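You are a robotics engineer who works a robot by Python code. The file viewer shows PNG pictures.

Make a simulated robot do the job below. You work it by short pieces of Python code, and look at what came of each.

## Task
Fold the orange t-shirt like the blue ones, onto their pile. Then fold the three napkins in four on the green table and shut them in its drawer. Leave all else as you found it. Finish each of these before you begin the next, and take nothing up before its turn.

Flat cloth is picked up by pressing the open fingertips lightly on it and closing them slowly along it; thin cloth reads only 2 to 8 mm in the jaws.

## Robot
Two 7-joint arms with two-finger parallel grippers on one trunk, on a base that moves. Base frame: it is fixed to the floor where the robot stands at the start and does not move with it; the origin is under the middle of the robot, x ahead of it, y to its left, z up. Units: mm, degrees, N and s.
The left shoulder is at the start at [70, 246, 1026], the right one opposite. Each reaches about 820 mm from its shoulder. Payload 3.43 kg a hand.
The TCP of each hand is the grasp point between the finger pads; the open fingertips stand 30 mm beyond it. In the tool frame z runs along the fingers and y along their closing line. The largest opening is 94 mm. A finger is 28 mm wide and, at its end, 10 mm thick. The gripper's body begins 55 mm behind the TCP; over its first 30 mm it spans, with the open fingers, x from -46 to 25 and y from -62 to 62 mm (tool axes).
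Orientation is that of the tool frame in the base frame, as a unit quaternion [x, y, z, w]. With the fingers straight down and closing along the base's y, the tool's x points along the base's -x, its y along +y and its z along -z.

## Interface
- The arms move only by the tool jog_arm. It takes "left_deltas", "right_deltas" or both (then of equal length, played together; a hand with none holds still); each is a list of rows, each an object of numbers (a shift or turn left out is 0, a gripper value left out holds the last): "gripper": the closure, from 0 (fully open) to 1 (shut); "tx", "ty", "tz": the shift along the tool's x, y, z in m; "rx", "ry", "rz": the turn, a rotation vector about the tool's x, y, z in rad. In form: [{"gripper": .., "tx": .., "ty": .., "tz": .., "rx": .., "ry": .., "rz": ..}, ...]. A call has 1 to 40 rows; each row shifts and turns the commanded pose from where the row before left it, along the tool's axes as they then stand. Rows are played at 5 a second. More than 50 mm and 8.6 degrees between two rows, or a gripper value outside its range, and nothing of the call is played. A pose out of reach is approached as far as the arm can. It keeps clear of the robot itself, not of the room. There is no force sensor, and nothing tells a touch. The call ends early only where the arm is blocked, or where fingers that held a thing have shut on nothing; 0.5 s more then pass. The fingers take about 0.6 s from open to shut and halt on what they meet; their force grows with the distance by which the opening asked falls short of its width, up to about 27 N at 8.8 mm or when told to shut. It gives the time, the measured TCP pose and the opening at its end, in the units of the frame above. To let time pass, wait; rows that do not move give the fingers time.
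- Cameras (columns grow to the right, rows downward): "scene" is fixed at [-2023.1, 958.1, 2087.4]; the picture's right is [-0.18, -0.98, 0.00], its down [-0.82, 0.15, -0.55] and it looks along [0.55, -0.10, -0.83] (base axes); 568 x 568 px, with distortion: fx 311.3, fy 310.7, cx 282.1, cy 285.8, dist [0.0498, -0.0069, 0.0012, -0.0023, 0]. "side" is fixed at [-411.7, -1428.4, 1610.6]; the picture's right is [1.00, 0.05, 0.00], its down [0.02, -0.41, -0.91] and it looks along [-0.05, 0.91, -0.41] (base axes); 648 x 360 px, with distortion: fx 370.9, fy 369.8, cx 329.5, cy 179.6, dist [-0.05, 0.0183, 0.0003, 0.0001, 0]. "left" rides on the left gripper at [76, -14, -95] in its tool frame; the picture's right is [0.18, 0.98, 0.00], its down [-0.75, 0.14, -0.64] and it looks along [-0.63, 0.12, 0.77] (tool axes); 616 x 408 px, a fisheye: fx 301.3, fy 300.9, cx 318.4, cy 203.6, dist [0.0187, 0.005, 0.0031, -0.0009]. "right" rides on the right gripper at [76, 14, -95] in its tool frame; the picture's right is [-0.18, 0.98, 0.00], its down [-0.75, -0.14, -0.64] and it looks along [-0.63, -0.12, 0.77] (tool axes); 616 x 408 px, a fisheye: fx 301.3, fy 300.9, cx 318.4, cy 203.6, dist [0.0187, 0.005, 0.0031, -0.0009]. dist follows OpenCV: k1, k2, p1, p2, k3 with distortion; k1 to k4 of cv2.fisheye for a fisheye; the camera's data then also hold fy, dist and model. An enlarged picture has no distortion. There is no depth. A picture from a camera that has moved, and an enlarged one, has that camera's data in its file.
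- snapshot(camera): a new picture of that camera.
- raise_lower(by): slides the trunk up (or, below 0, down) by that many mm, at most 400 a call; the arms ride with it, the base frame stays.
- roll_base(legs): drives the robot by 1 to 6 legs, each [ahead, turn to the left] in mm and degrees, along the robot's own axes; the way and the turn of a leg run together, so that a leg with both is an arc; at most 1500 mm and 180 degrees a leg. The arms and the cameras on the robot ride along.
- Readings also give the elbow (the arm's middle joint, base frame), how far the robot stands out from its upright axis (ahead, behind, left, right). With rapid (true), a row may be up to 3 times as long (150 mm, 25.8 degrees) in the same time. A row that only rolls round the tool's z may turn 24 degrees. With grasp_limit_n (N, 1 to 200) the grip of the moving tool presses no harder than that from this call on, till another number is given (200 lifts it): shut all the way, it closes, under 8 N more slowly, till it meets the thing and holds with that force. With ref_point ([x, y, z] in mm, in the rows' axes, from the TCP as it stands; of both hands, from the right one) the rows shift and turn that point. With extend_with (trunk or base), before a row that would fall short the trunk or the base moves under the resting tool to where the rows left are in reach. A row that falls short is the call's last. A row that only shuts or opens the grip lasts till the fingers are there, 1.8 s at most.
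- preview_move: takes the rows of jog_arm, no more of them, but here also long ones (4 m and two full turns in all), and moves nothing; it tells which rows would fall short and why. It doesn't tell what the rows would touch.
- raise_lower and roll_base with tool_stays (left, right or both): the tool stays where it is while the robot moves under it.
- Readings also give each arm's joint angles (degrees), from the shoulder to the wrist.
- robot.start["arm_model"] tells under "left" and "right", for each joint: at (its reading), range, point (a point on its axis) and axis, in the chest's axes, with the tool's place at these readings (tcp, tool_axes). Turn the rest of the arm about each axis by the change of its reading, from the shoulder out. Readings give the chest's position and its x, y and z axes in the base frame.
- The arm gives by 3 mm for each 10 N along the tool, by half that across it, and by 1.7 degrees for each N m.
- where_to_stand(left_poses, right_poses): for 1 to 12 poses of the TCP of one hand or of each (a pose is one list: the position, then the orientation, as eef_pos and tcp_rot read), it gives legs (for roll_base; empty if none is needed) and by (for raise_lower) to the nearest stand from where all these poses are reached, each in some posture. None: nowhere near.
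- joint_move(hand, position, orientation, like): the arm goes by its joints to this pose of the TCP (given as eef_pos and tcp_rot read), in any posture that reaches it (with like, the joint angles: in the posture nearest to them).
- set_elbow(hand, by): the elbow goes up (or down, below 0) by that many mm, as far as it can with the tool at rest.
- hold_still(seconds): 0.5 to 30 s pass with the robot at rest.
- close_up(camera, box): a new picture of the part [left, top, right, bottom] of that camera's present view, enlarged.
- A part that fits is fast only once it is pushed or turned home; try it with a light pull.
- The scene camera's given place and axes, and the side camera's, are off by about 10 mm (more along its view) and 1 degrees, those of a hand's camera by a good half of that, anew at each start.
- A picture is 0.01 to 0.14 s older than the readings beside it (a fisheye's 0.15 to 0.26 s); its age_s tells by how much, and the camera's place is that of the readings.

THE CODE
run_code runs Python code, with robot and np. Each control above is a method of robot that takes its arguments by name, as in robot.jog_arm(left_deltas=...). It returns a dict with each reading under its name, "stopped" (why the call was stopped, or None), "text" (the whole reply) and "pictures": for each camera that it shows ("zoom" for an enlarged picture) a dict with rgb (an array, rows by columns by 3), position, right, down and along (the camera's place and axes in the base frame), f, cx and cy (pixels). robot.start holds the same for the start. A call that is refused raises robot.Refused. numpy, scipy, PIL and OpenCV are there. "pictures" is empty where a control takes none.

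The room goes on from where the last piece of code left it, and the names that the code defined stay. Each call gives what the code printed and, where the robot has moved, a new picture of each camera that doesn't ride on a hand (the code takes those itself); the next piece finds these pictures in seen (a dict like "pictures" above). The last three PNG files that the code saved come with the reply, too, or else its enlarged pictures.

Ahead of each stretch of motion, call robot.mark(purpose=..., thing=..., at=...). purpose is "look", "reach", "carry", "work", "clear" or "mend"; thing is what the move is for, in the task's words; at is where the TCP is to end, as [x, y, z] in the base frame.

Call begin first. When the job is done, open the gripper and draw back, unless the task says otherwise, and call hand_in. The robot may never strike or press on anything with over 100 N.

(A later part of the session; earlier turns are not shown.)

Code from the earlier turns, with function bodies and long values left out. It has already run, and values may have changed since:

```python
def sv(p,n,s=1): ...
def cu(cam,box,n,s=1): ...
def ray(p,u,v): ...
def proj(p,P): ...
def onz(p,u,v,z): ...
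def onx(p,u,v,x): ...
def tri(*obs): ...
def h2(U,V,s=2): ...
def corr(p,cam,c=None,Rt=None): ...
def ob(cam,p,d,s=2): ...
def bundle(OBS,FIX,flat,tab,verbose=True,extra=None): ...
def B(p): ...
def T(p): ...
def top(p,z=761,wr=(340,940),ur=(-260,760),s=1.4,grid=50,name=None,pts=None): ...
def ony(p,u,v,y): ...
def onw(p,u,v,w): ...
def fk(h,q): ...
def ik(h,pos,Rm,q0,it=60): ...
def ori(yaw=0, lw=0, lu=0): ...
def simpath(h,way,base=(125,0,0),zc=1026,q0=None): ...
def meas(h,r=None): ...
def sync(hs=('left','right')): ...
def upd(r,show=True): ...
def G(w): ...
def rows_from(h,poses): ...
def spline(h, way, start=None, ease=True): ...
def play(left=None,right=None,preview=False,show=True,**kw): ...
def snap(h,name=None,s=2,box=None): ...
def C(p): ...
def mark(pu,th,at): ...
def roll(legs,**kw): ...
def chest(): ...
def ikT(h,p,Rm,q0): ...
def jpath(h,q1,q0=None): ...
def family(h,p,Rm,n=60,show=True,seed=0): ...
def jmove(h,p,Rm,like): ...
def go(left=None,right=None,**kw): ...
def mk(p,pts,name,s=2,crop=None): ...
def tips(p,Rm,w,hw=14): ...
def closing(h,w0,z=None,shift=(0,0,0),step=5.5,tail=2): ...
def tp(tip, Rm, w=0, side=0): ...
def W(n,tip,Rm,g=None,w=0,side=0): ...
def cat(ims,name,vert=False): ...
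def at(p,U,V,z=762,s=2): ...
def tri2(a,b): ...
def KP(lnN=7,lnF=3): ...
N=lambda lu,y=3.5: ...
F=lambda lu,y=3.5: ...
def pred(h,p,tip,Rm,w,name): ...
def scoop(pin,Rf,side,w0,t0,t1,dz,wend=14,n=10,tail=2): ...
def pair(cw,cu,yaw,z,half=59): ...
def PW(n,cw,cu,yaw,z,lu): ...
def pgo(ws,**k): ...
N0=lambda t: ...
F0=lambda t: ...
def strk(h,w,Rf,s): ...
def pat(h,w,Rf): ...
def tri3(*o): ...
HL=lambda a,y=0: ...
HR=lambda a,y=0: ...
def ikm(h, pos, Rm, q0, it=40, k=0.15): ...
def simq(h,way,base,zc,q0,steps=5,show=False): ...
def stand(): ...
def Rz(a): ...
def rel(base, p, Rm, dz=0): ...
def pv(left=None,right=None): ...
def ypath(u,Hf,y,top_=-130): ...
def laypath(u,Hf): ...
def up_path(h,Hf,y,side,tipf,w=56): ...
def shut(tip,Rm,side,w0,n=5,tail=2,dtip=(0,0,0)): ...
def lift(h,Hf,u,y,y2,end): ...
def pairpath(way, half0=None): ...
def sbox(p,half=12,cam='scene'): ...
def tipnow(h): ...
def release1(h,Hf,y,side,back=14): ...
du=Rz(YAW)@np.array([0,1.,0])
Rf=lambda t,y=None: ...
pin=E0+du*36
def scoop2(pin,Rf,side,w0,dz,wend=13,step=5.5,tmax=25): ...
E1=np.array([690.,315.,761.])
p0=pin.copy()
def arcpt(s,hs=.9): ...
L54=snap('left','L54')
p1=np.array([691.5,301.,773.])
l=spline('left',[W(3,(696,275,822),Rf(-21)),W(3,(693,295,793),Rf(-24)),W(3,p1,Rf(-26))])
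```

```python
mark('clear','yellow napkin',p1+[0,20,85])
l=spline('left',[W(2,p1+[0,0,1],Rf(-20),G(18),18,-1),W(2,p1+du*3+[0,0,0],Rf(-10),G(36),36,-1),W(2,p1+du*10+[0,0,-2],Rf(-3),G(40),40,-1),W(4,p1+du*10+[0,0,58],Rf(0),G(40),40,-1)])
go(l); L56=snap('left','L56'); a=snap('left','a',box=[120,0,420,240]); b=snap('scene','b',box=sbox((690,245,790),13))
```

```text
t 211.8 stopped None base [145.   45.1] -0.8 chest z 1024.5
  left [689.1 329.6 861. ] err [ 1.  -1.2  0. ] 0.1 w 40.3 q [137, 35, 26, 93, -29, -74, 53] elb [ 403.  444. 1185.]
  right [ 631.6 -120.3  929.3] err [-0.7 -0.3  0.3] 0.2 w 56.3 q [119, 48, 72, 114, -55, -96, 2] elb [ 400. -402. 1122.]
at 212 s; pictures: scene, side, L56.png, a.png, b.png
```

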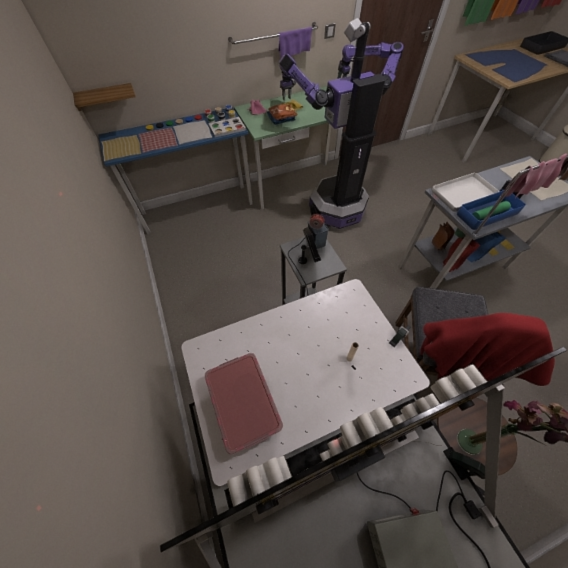

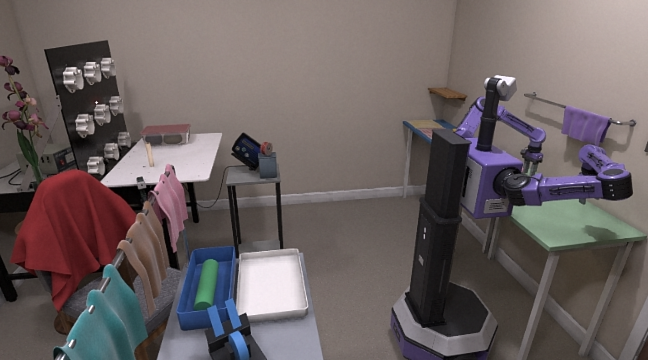

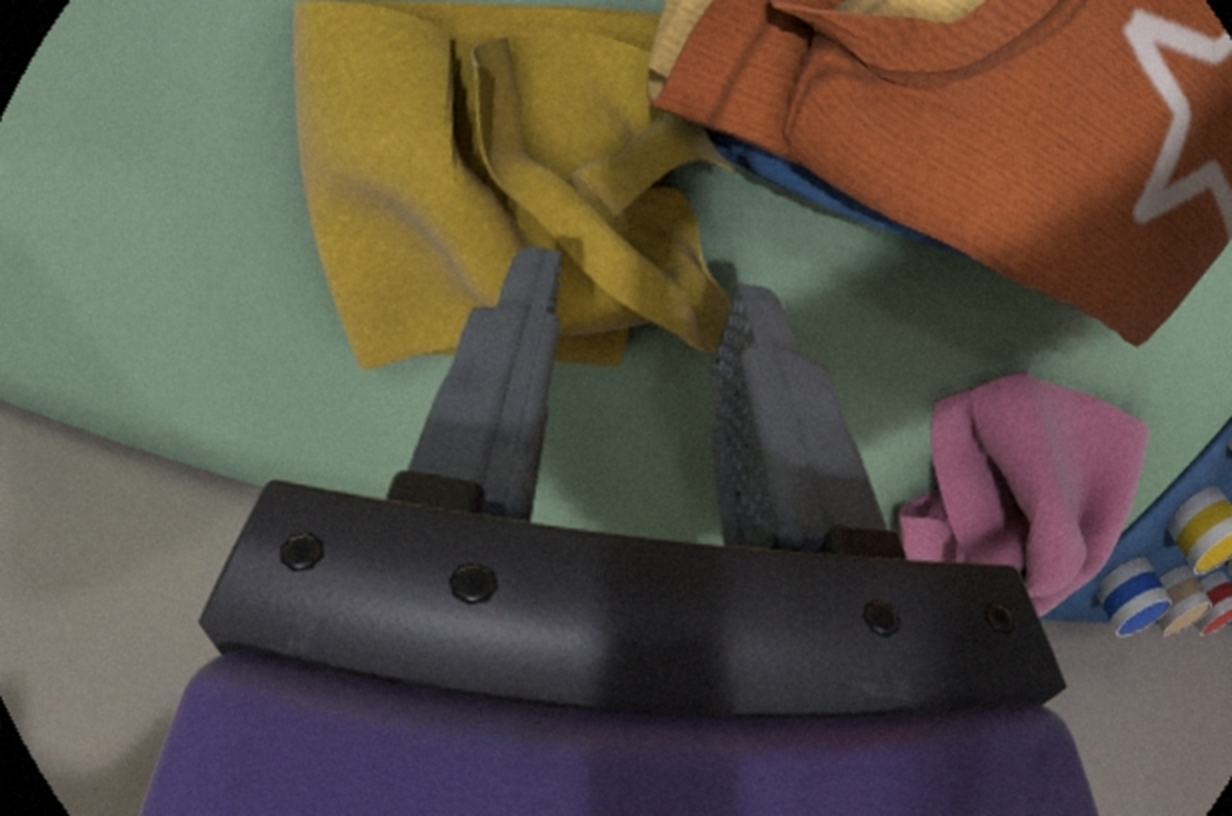

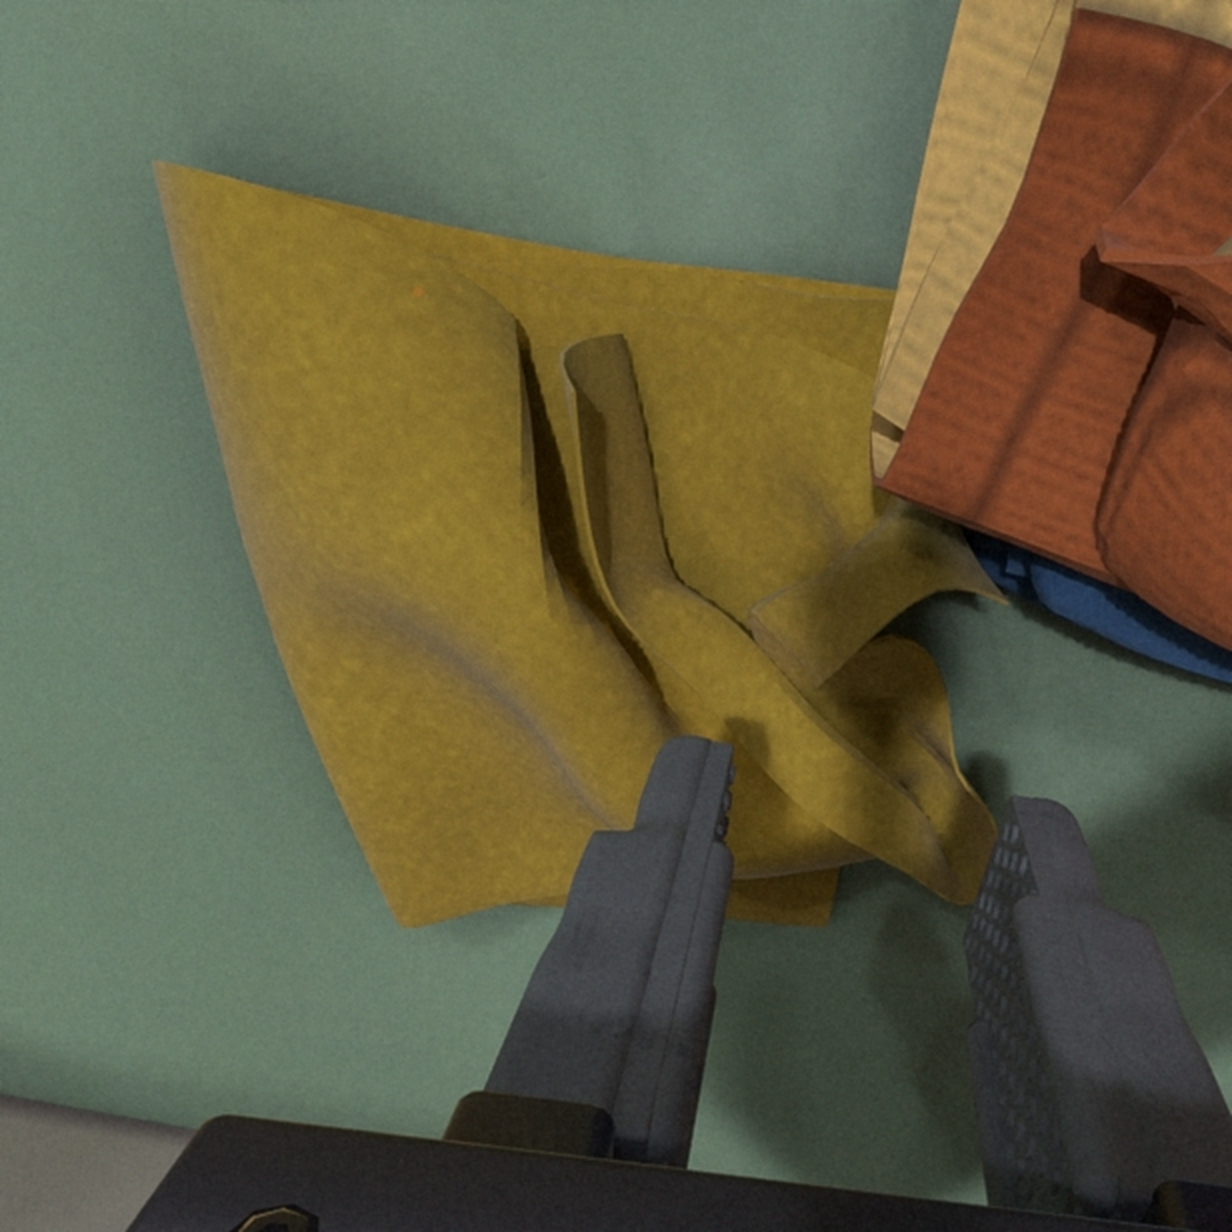

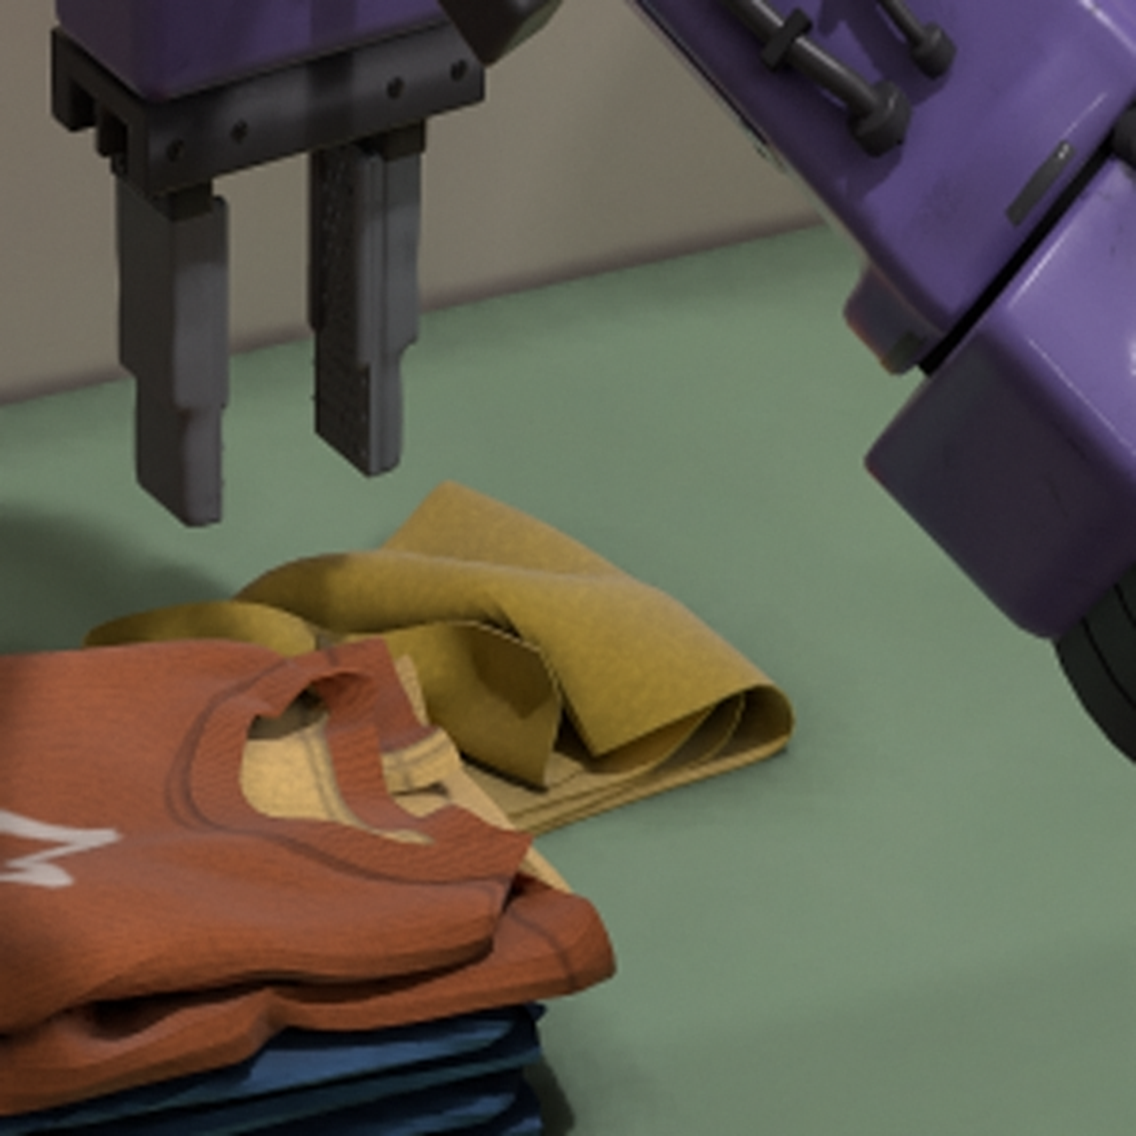

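```python
a56,b56=a,b
for n,pa,pb in[('2nd fold near',(155,162),(790,705)),('2nd fold far',(405,925),(445,482)),('Z top',(517,320),(595,755)),('flap foot',(625,335),(545,788)),('flap top',(565,352),(555,680)),('far corner',(960,903),(87,640))]:
    print(n,tri2((a56,*pa),(b56,*pb)))
for n,U,V,z in[('bottom far-left',830,925,775),('inner corner',1005,600,780),('inner corner',1005,600,765),('far corner',995,835,775),('inner ridge',755,610,775),('inner ridge2',820,685,778),('edge',895,290,762),('mid',900,635,765)]: print(n,at(a56,U,V,z))
top(C(L56),768,(610,800),(150,380),5,20,'tp')
c=snap('left','c',box=[215,0,385,190])
```

```text
2nd fold near (array([642.6, 204.5, 770.9]), [0.5, 0.5])
2nd fold far (array([772.6, 243.1, 776.9]), [0.2, 0.2])
Z top (array([646.4, 257. , 767.8]), [0.3, 0.3])
flap foot (array([643.3, 273.1, 764.3]), [1.1, 1.1])
flap top (array([644.9, 269.5, 789.4]), [0.5, 0.5])
far corner (array([722.9, 364.6, 784. ]), [0.2, 0.2])
bottom far-left [743.9 340.3 775. ]
inner corner [660.6 349.2 780. ]
inner corner [664.2 352.9 765. ]
far corner [709.1 368.5 775. ]
inner ridge [677.7 305.8 775. ]
inner ridge2 [686.8 321.4 778. ]
edge [624.2 315.9 762. ]
mid [676.9 335.1 765. ]
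at 212 s; pictures: tp.png, c.png
```

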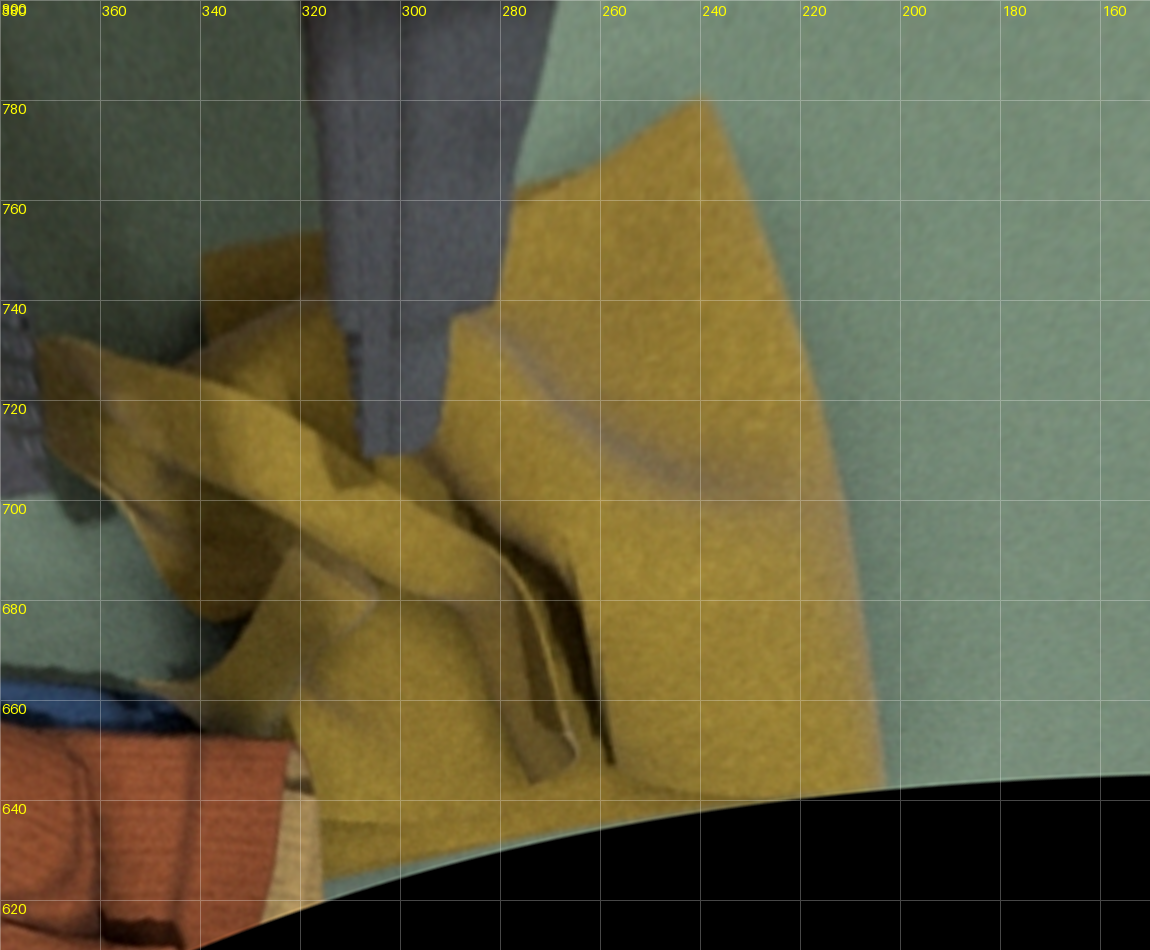

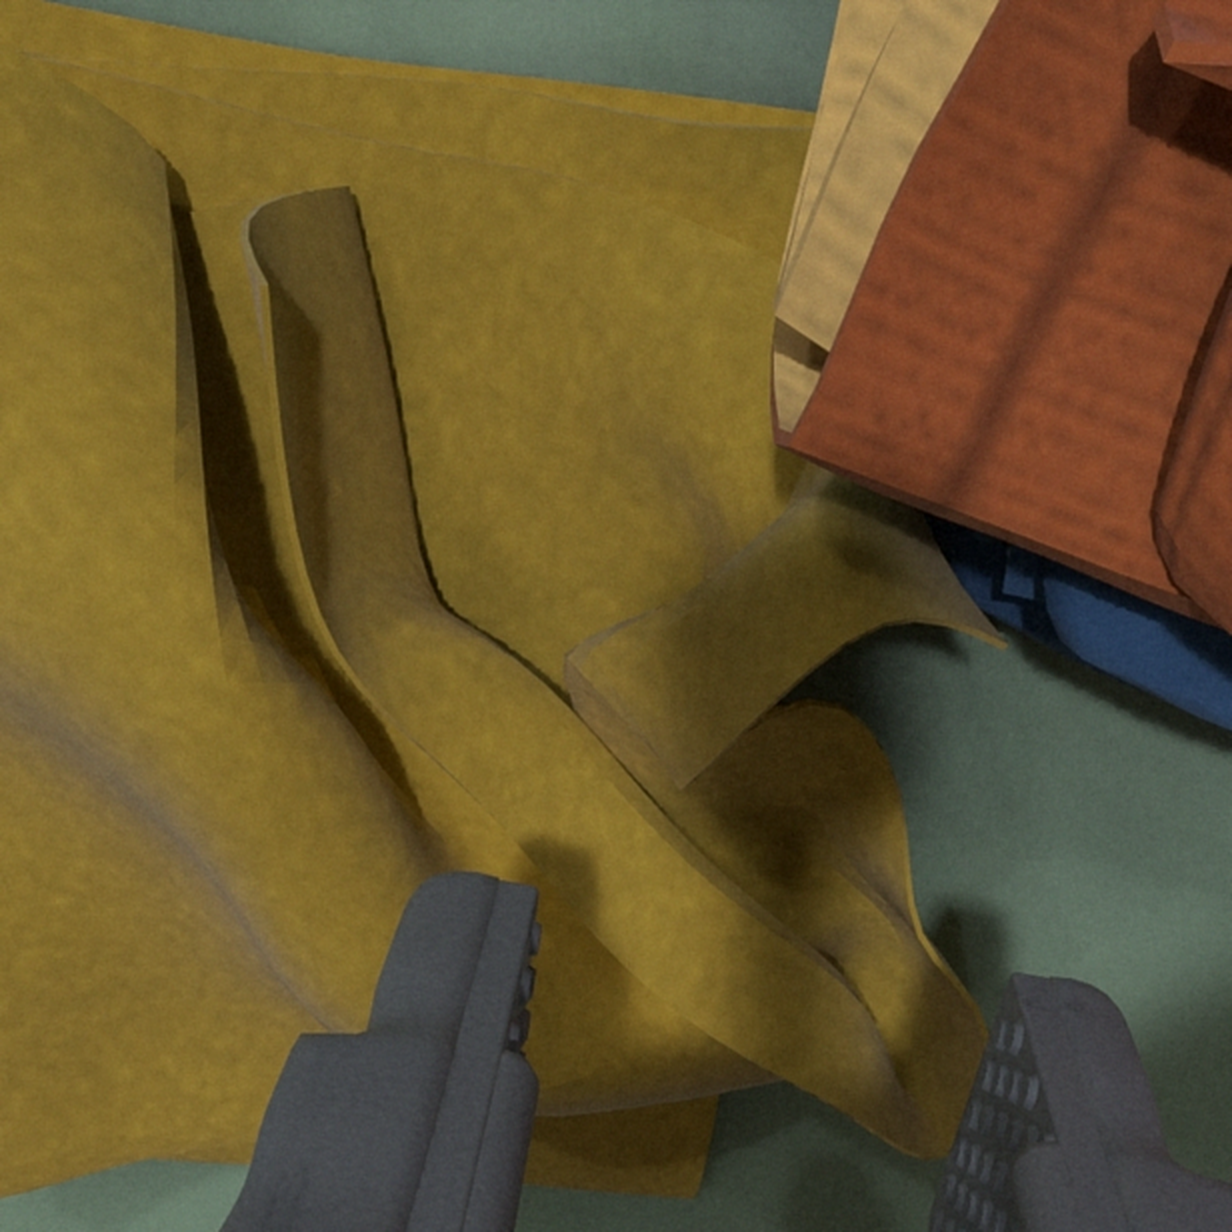

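```python
mark('mend','yellow napkin',(657,279,835))
RO=Rz(8)@ori(0,0,0)
l=spline('left',[W(6,(656,263,806),RO,G(28),28,-1)])
go(l); L57=snap('left','L57'); a=snap('left','a',box=[220,20,420,200])
print(tri2((a,0,0),(a56,0,0)) if 0 else '')
pred('left',L57,np.array([656,263,774.])+RO@[0,14,0],RO,28,'pr')
```

```text
t 213.6 stopped None base [145.   45.1] -0.8 chest z 1023.5
  left [654.6 276.1 835.6] err [ 0.5 -0.8 -0.4] 0.4 w 27.2 q [138, 31, 26, 102, -32, -66, 62] elb [ 408.  425. 1196.]
  right [ 631.5 -120.1  929.4] err [-0.7 -0.1  0.4] 0.2 w 56.3 q [119, 48, 72, 114, -55, -96, 2] elb [ 399. -402. 1121.]
at 214 s; pictures: scene, side, L57.png, a.png, pr.png
```

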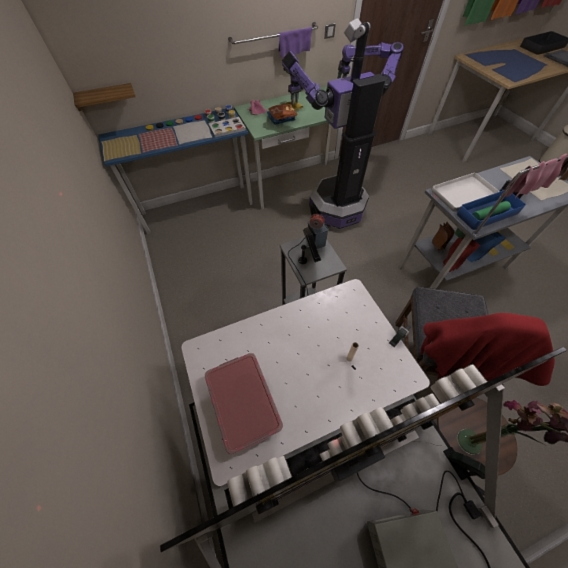

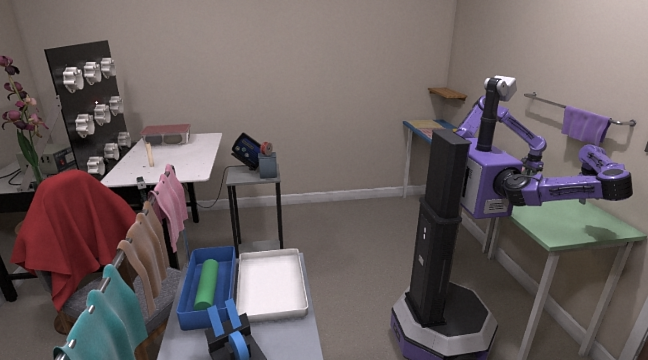

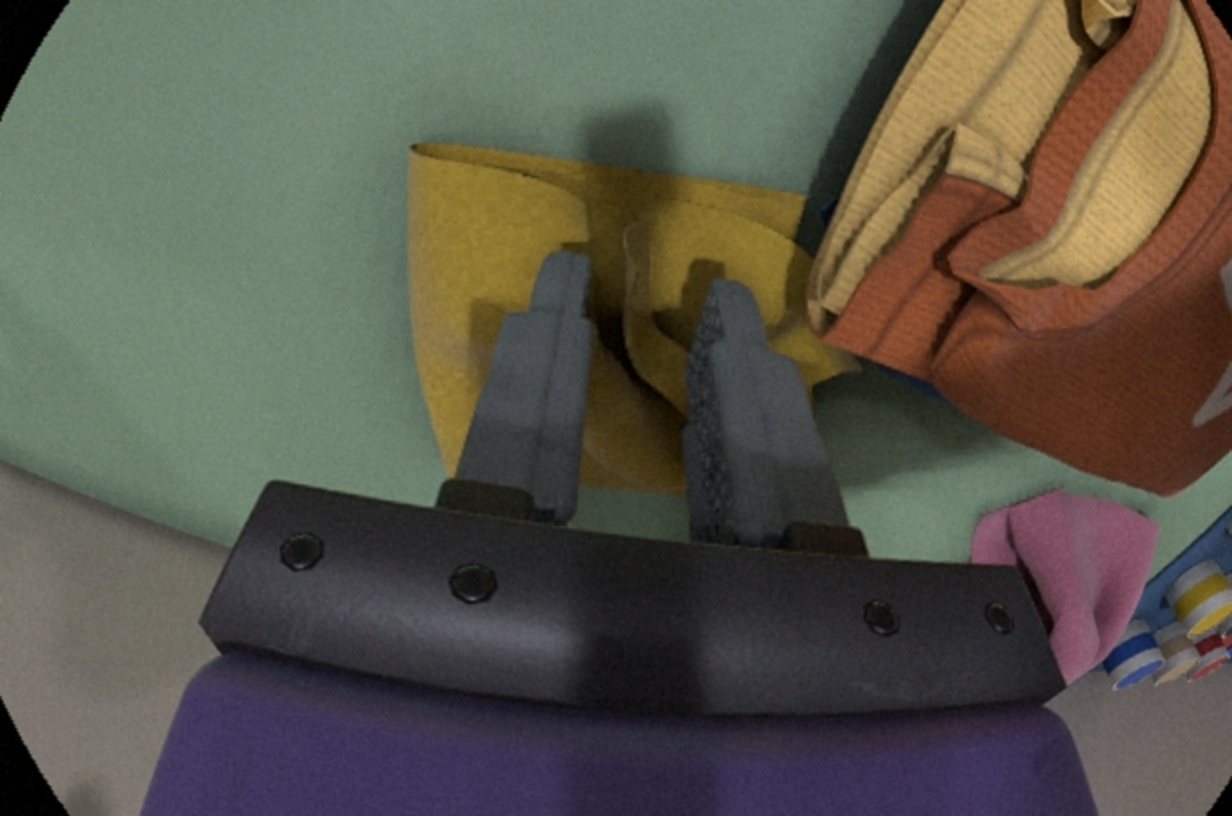

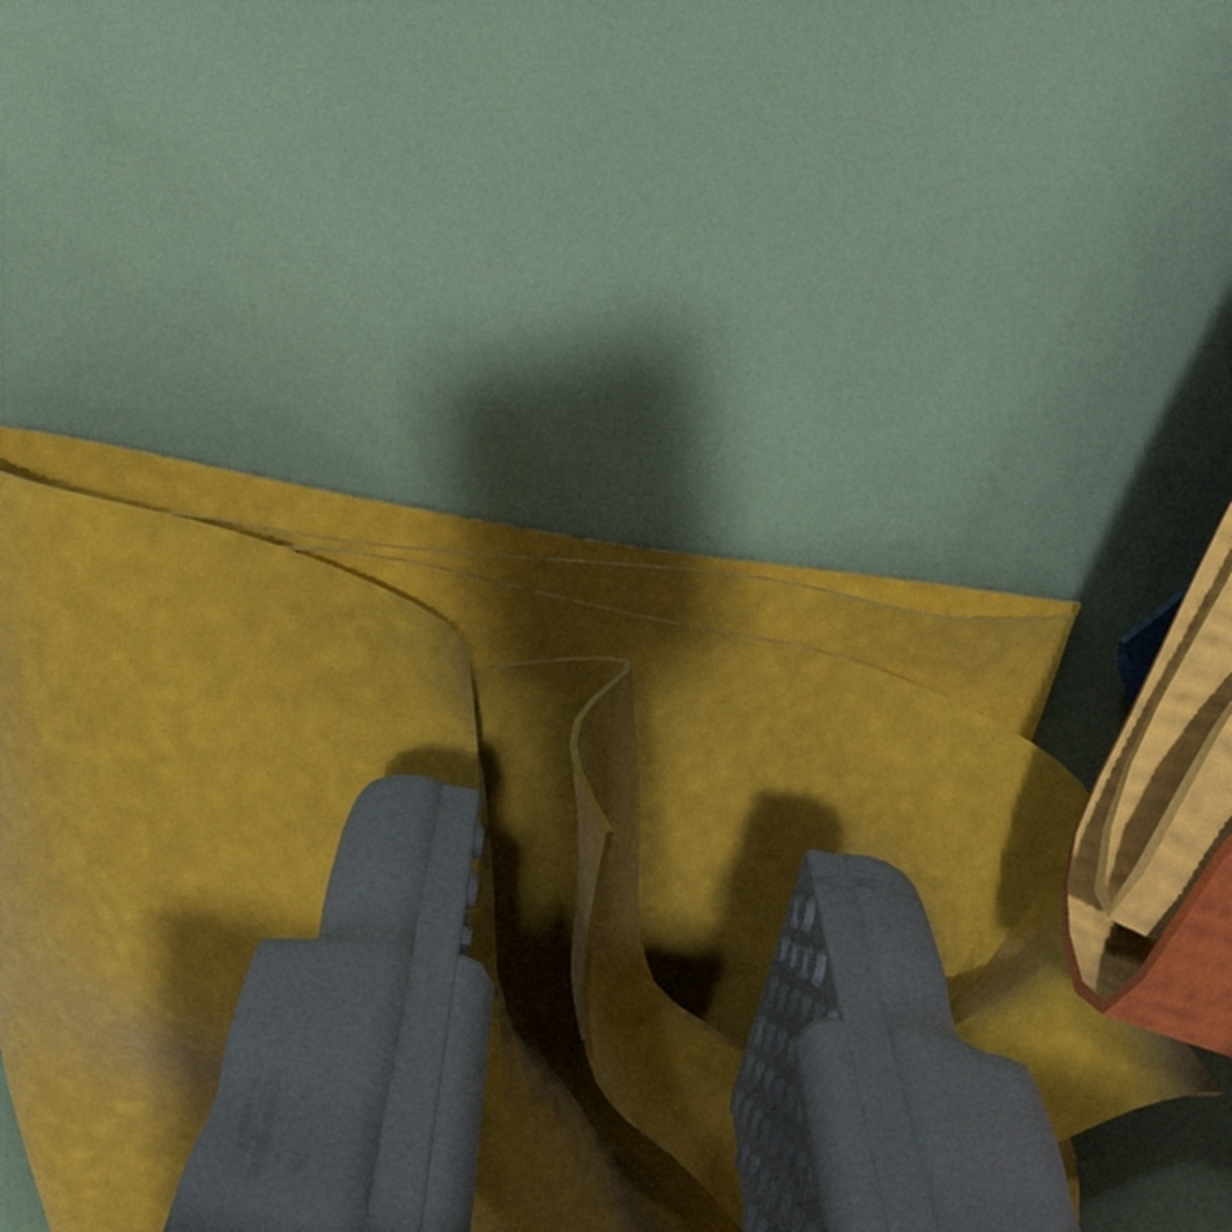

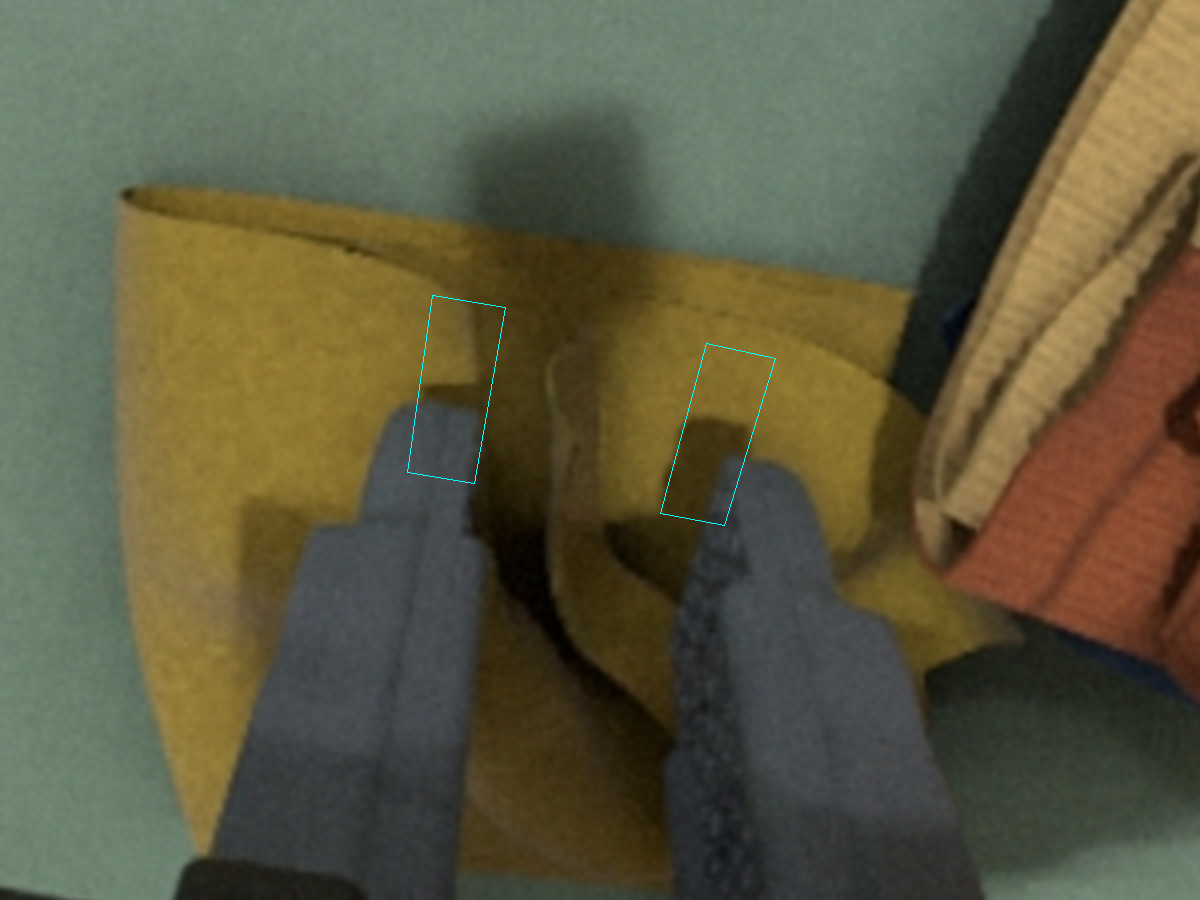

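```python
q,e=tri2((a,612,830),(c,269,284)); print(q,e, tri2((a,630,662),(c,350,187)))
assert 635<q[0]<660 and 262<q[1]<280 and 785<q[2]<810
tipO=np.array([q[0]+13,265.,max(773,q[2]-23)])
mark('mend','yellow napkin',tipO+[0,5,30])
l=spline('left',[W(4,tipO,RO,G(26),26,-1)])
l+=shut(tipO,RO,-1,26,3,1,(0,3,0))
go(l); a=snap('left','a',box=[220,20,420,200])
```

```text
[648.4 273.5 795.9] [0.1, 0.1] (array([643.3, 274.2, 766.3]), [0.0, 0.0])
t 215.3 stopped None base [145.   45.1] -0.8 chest z 1024.0
  left [661.4 268.7 802.7] err [ 0.2 -0.3 -0.3] 0.3 w 1.9 q [132, 30, 27, 100, -36, -62, 63] elb [ 427.  419. 1179.]
  right [ 631.5 -120.   929.5] err [-0.7  0.   0.5] 0.2 w 56.3 q [119, 48, 72, 114, -55, -96, 2] elb [ 399. -402. 1121.]
at 215 s; pictures: scene, side, a.png
```

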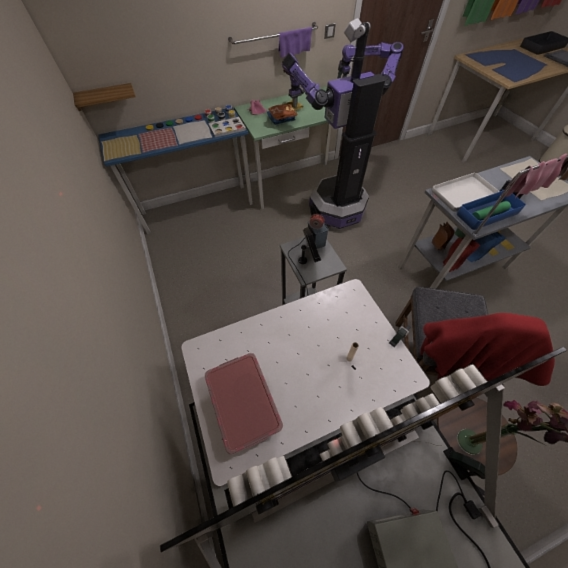

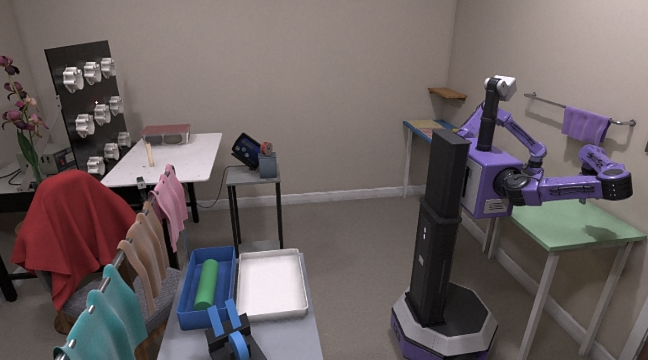

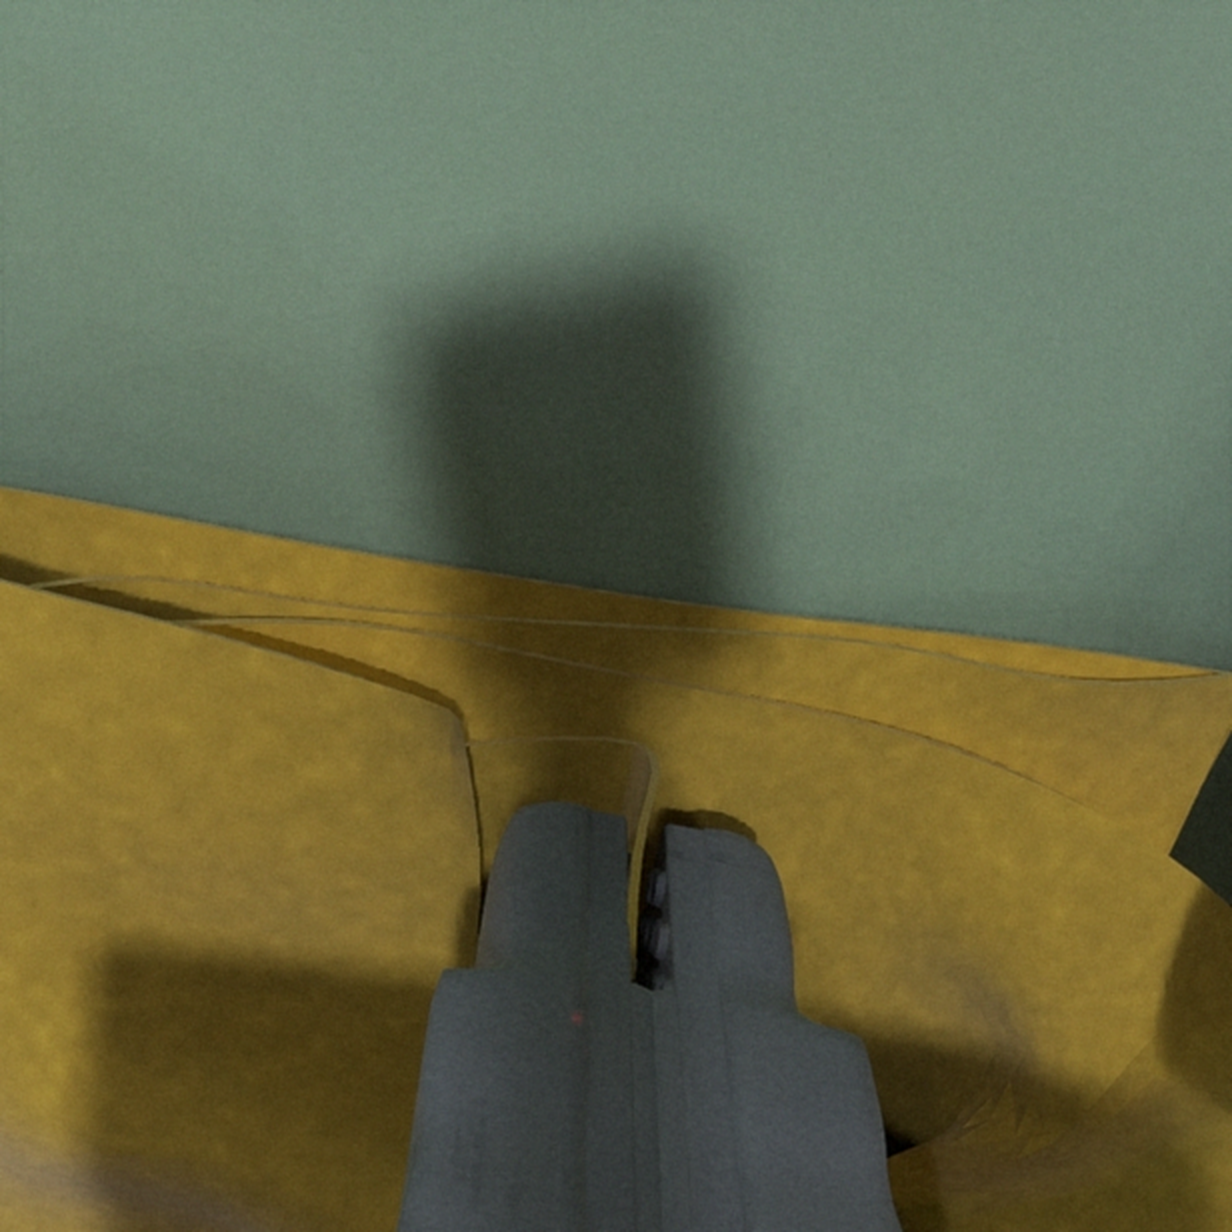

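```python
RS=lambda lean,y=0,a=0:Rz(y)@ori(90,a,-lean)
mark('mend','yellow napkin',(600,160,1210))
l=spline('left',[W(5,(658,245,860),ori(-8)),W(7,(630,190,1020),ori(-52,-3)),W(8,(600,165,1180),ori(-90,-8))])
r_=spline('right',[W(8,(625,-90,915),RS(15,0,-10),G(50)),W(12,(600,-15,965),RS(50),G(50))])
play(l,r_,preview=True); go(l,r_)
```

```text
left_deltas 20 rows, max 26.2 6.3
right_deltas 20 rows, max 7.8 3.0
every row is in reach
t 219.8 stopped None base [145.   45.1] -0.8 chest z 1023.5
  left [ 596.1  164.3 1209.6] err [ 0.3 -0.7 -0.1] 0.2 w 1.9 q [154, 24, 64, 76, 5, -131, 3] elb [ 351.  382. 1265.]
  right [599.5 -38.4 984.7] err [-0.5 -0.4  0.4] 0.2 w 50.2 q [104, 58, 88, 113, -29, -67, -26] elb [ 380. -435. 1064.]
at 220 s; pictures: scene, side
```

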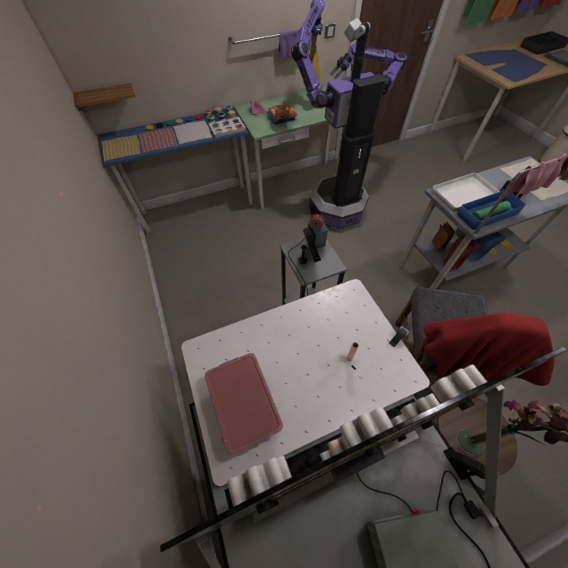

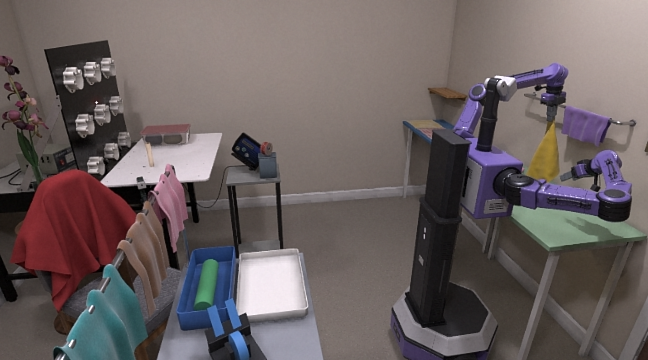

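```python
R58=snap('right','R58'); S58=snap('scene','S58',box=sbox((600,165,1000),42)); D58=snap('side','D58',box=[500,110,630,230]); L58=snap('left')
```

```text
at 224 s; pictures: R58.png, S58.png, D58.png
```

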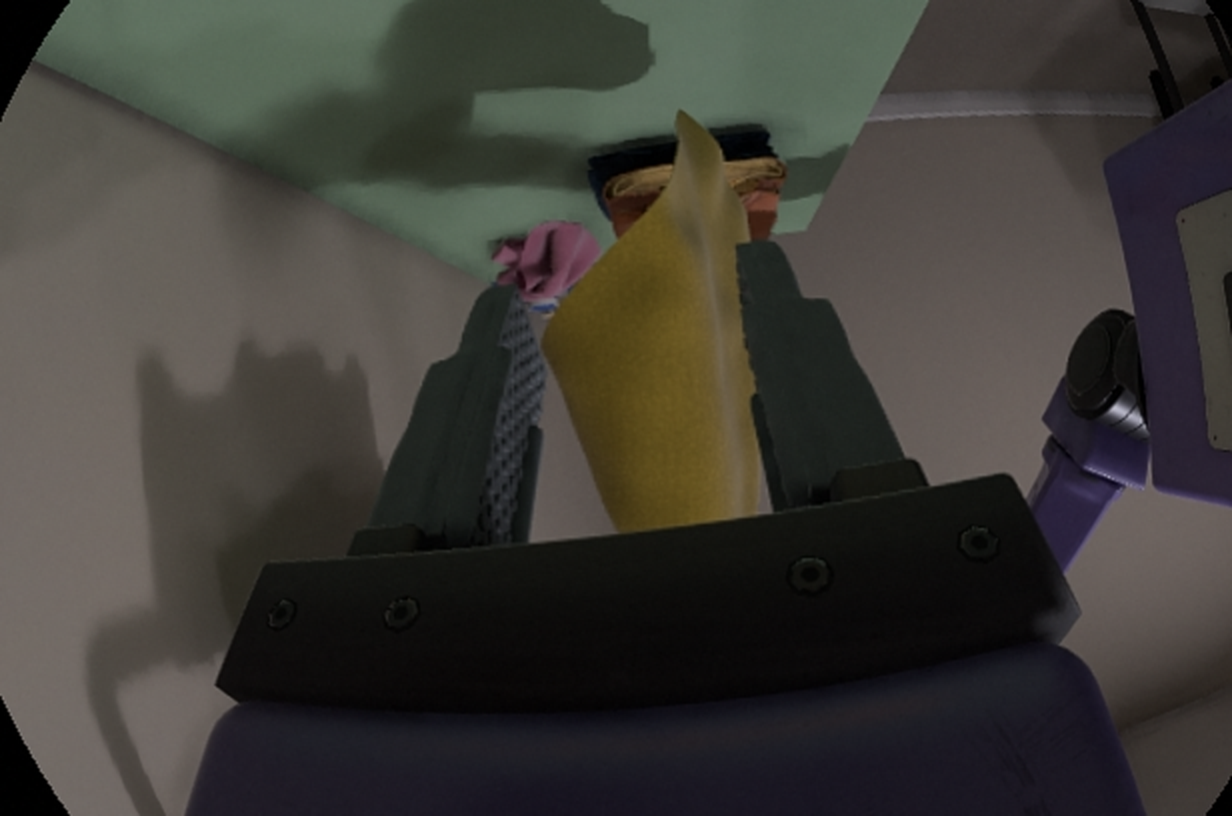

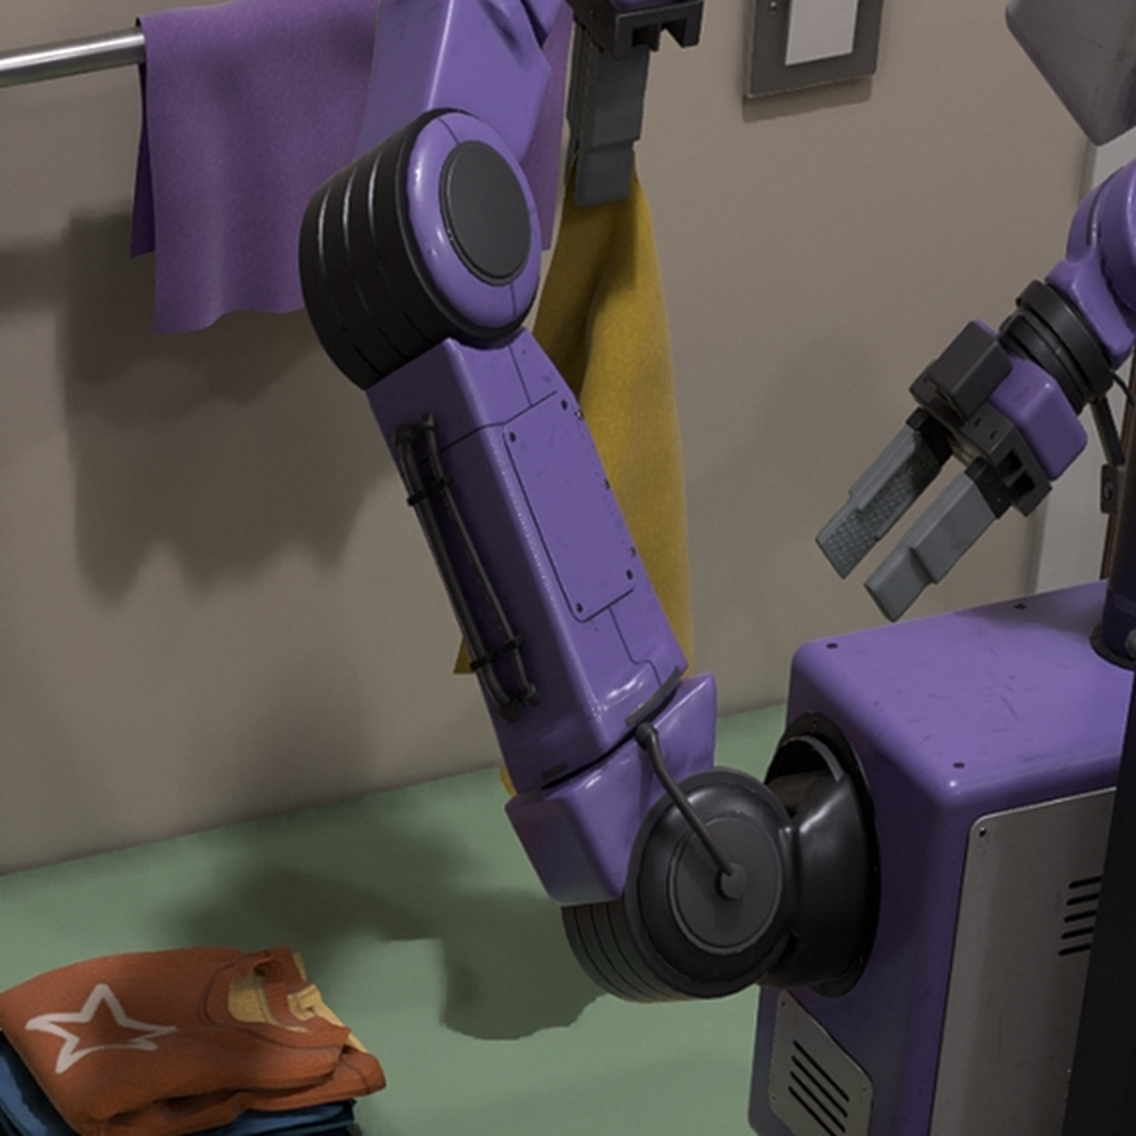

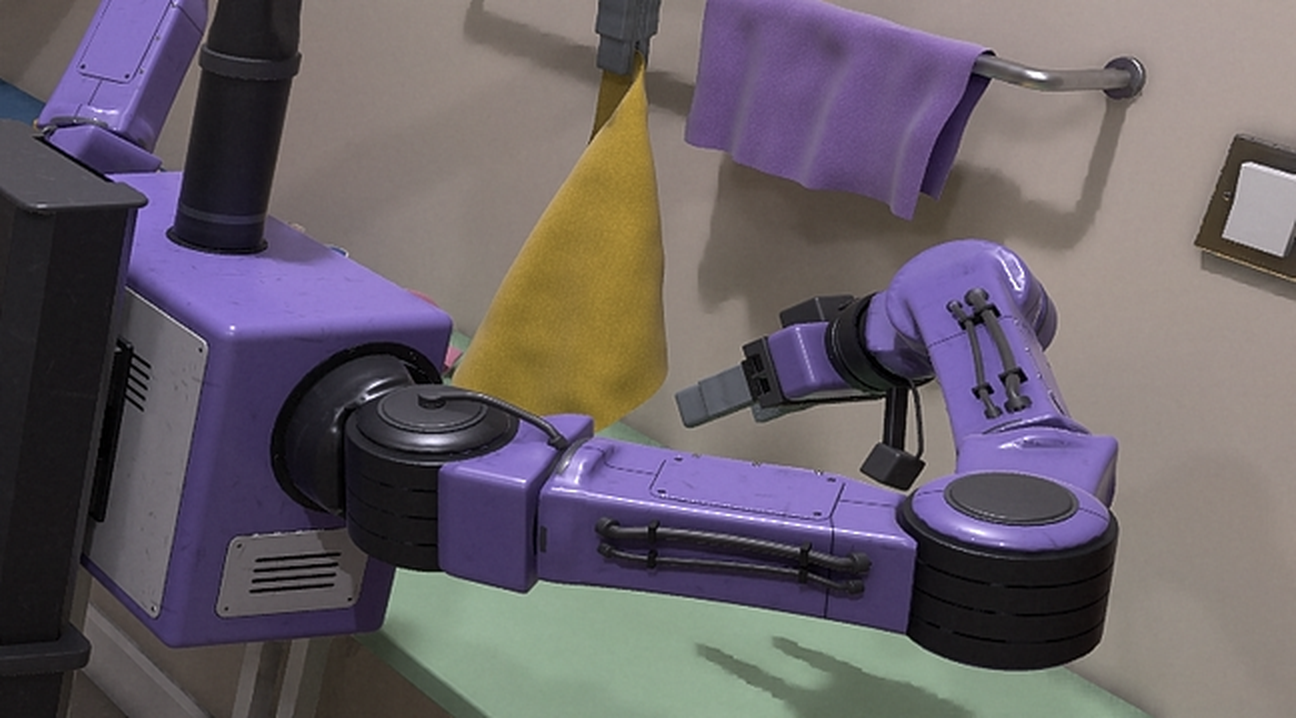

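```python
L58=snap('left','L58'); a=snap('left','a',box=[180,0,400,170])
```

```text
at 224 s; pictures: L58.png, a.png
```

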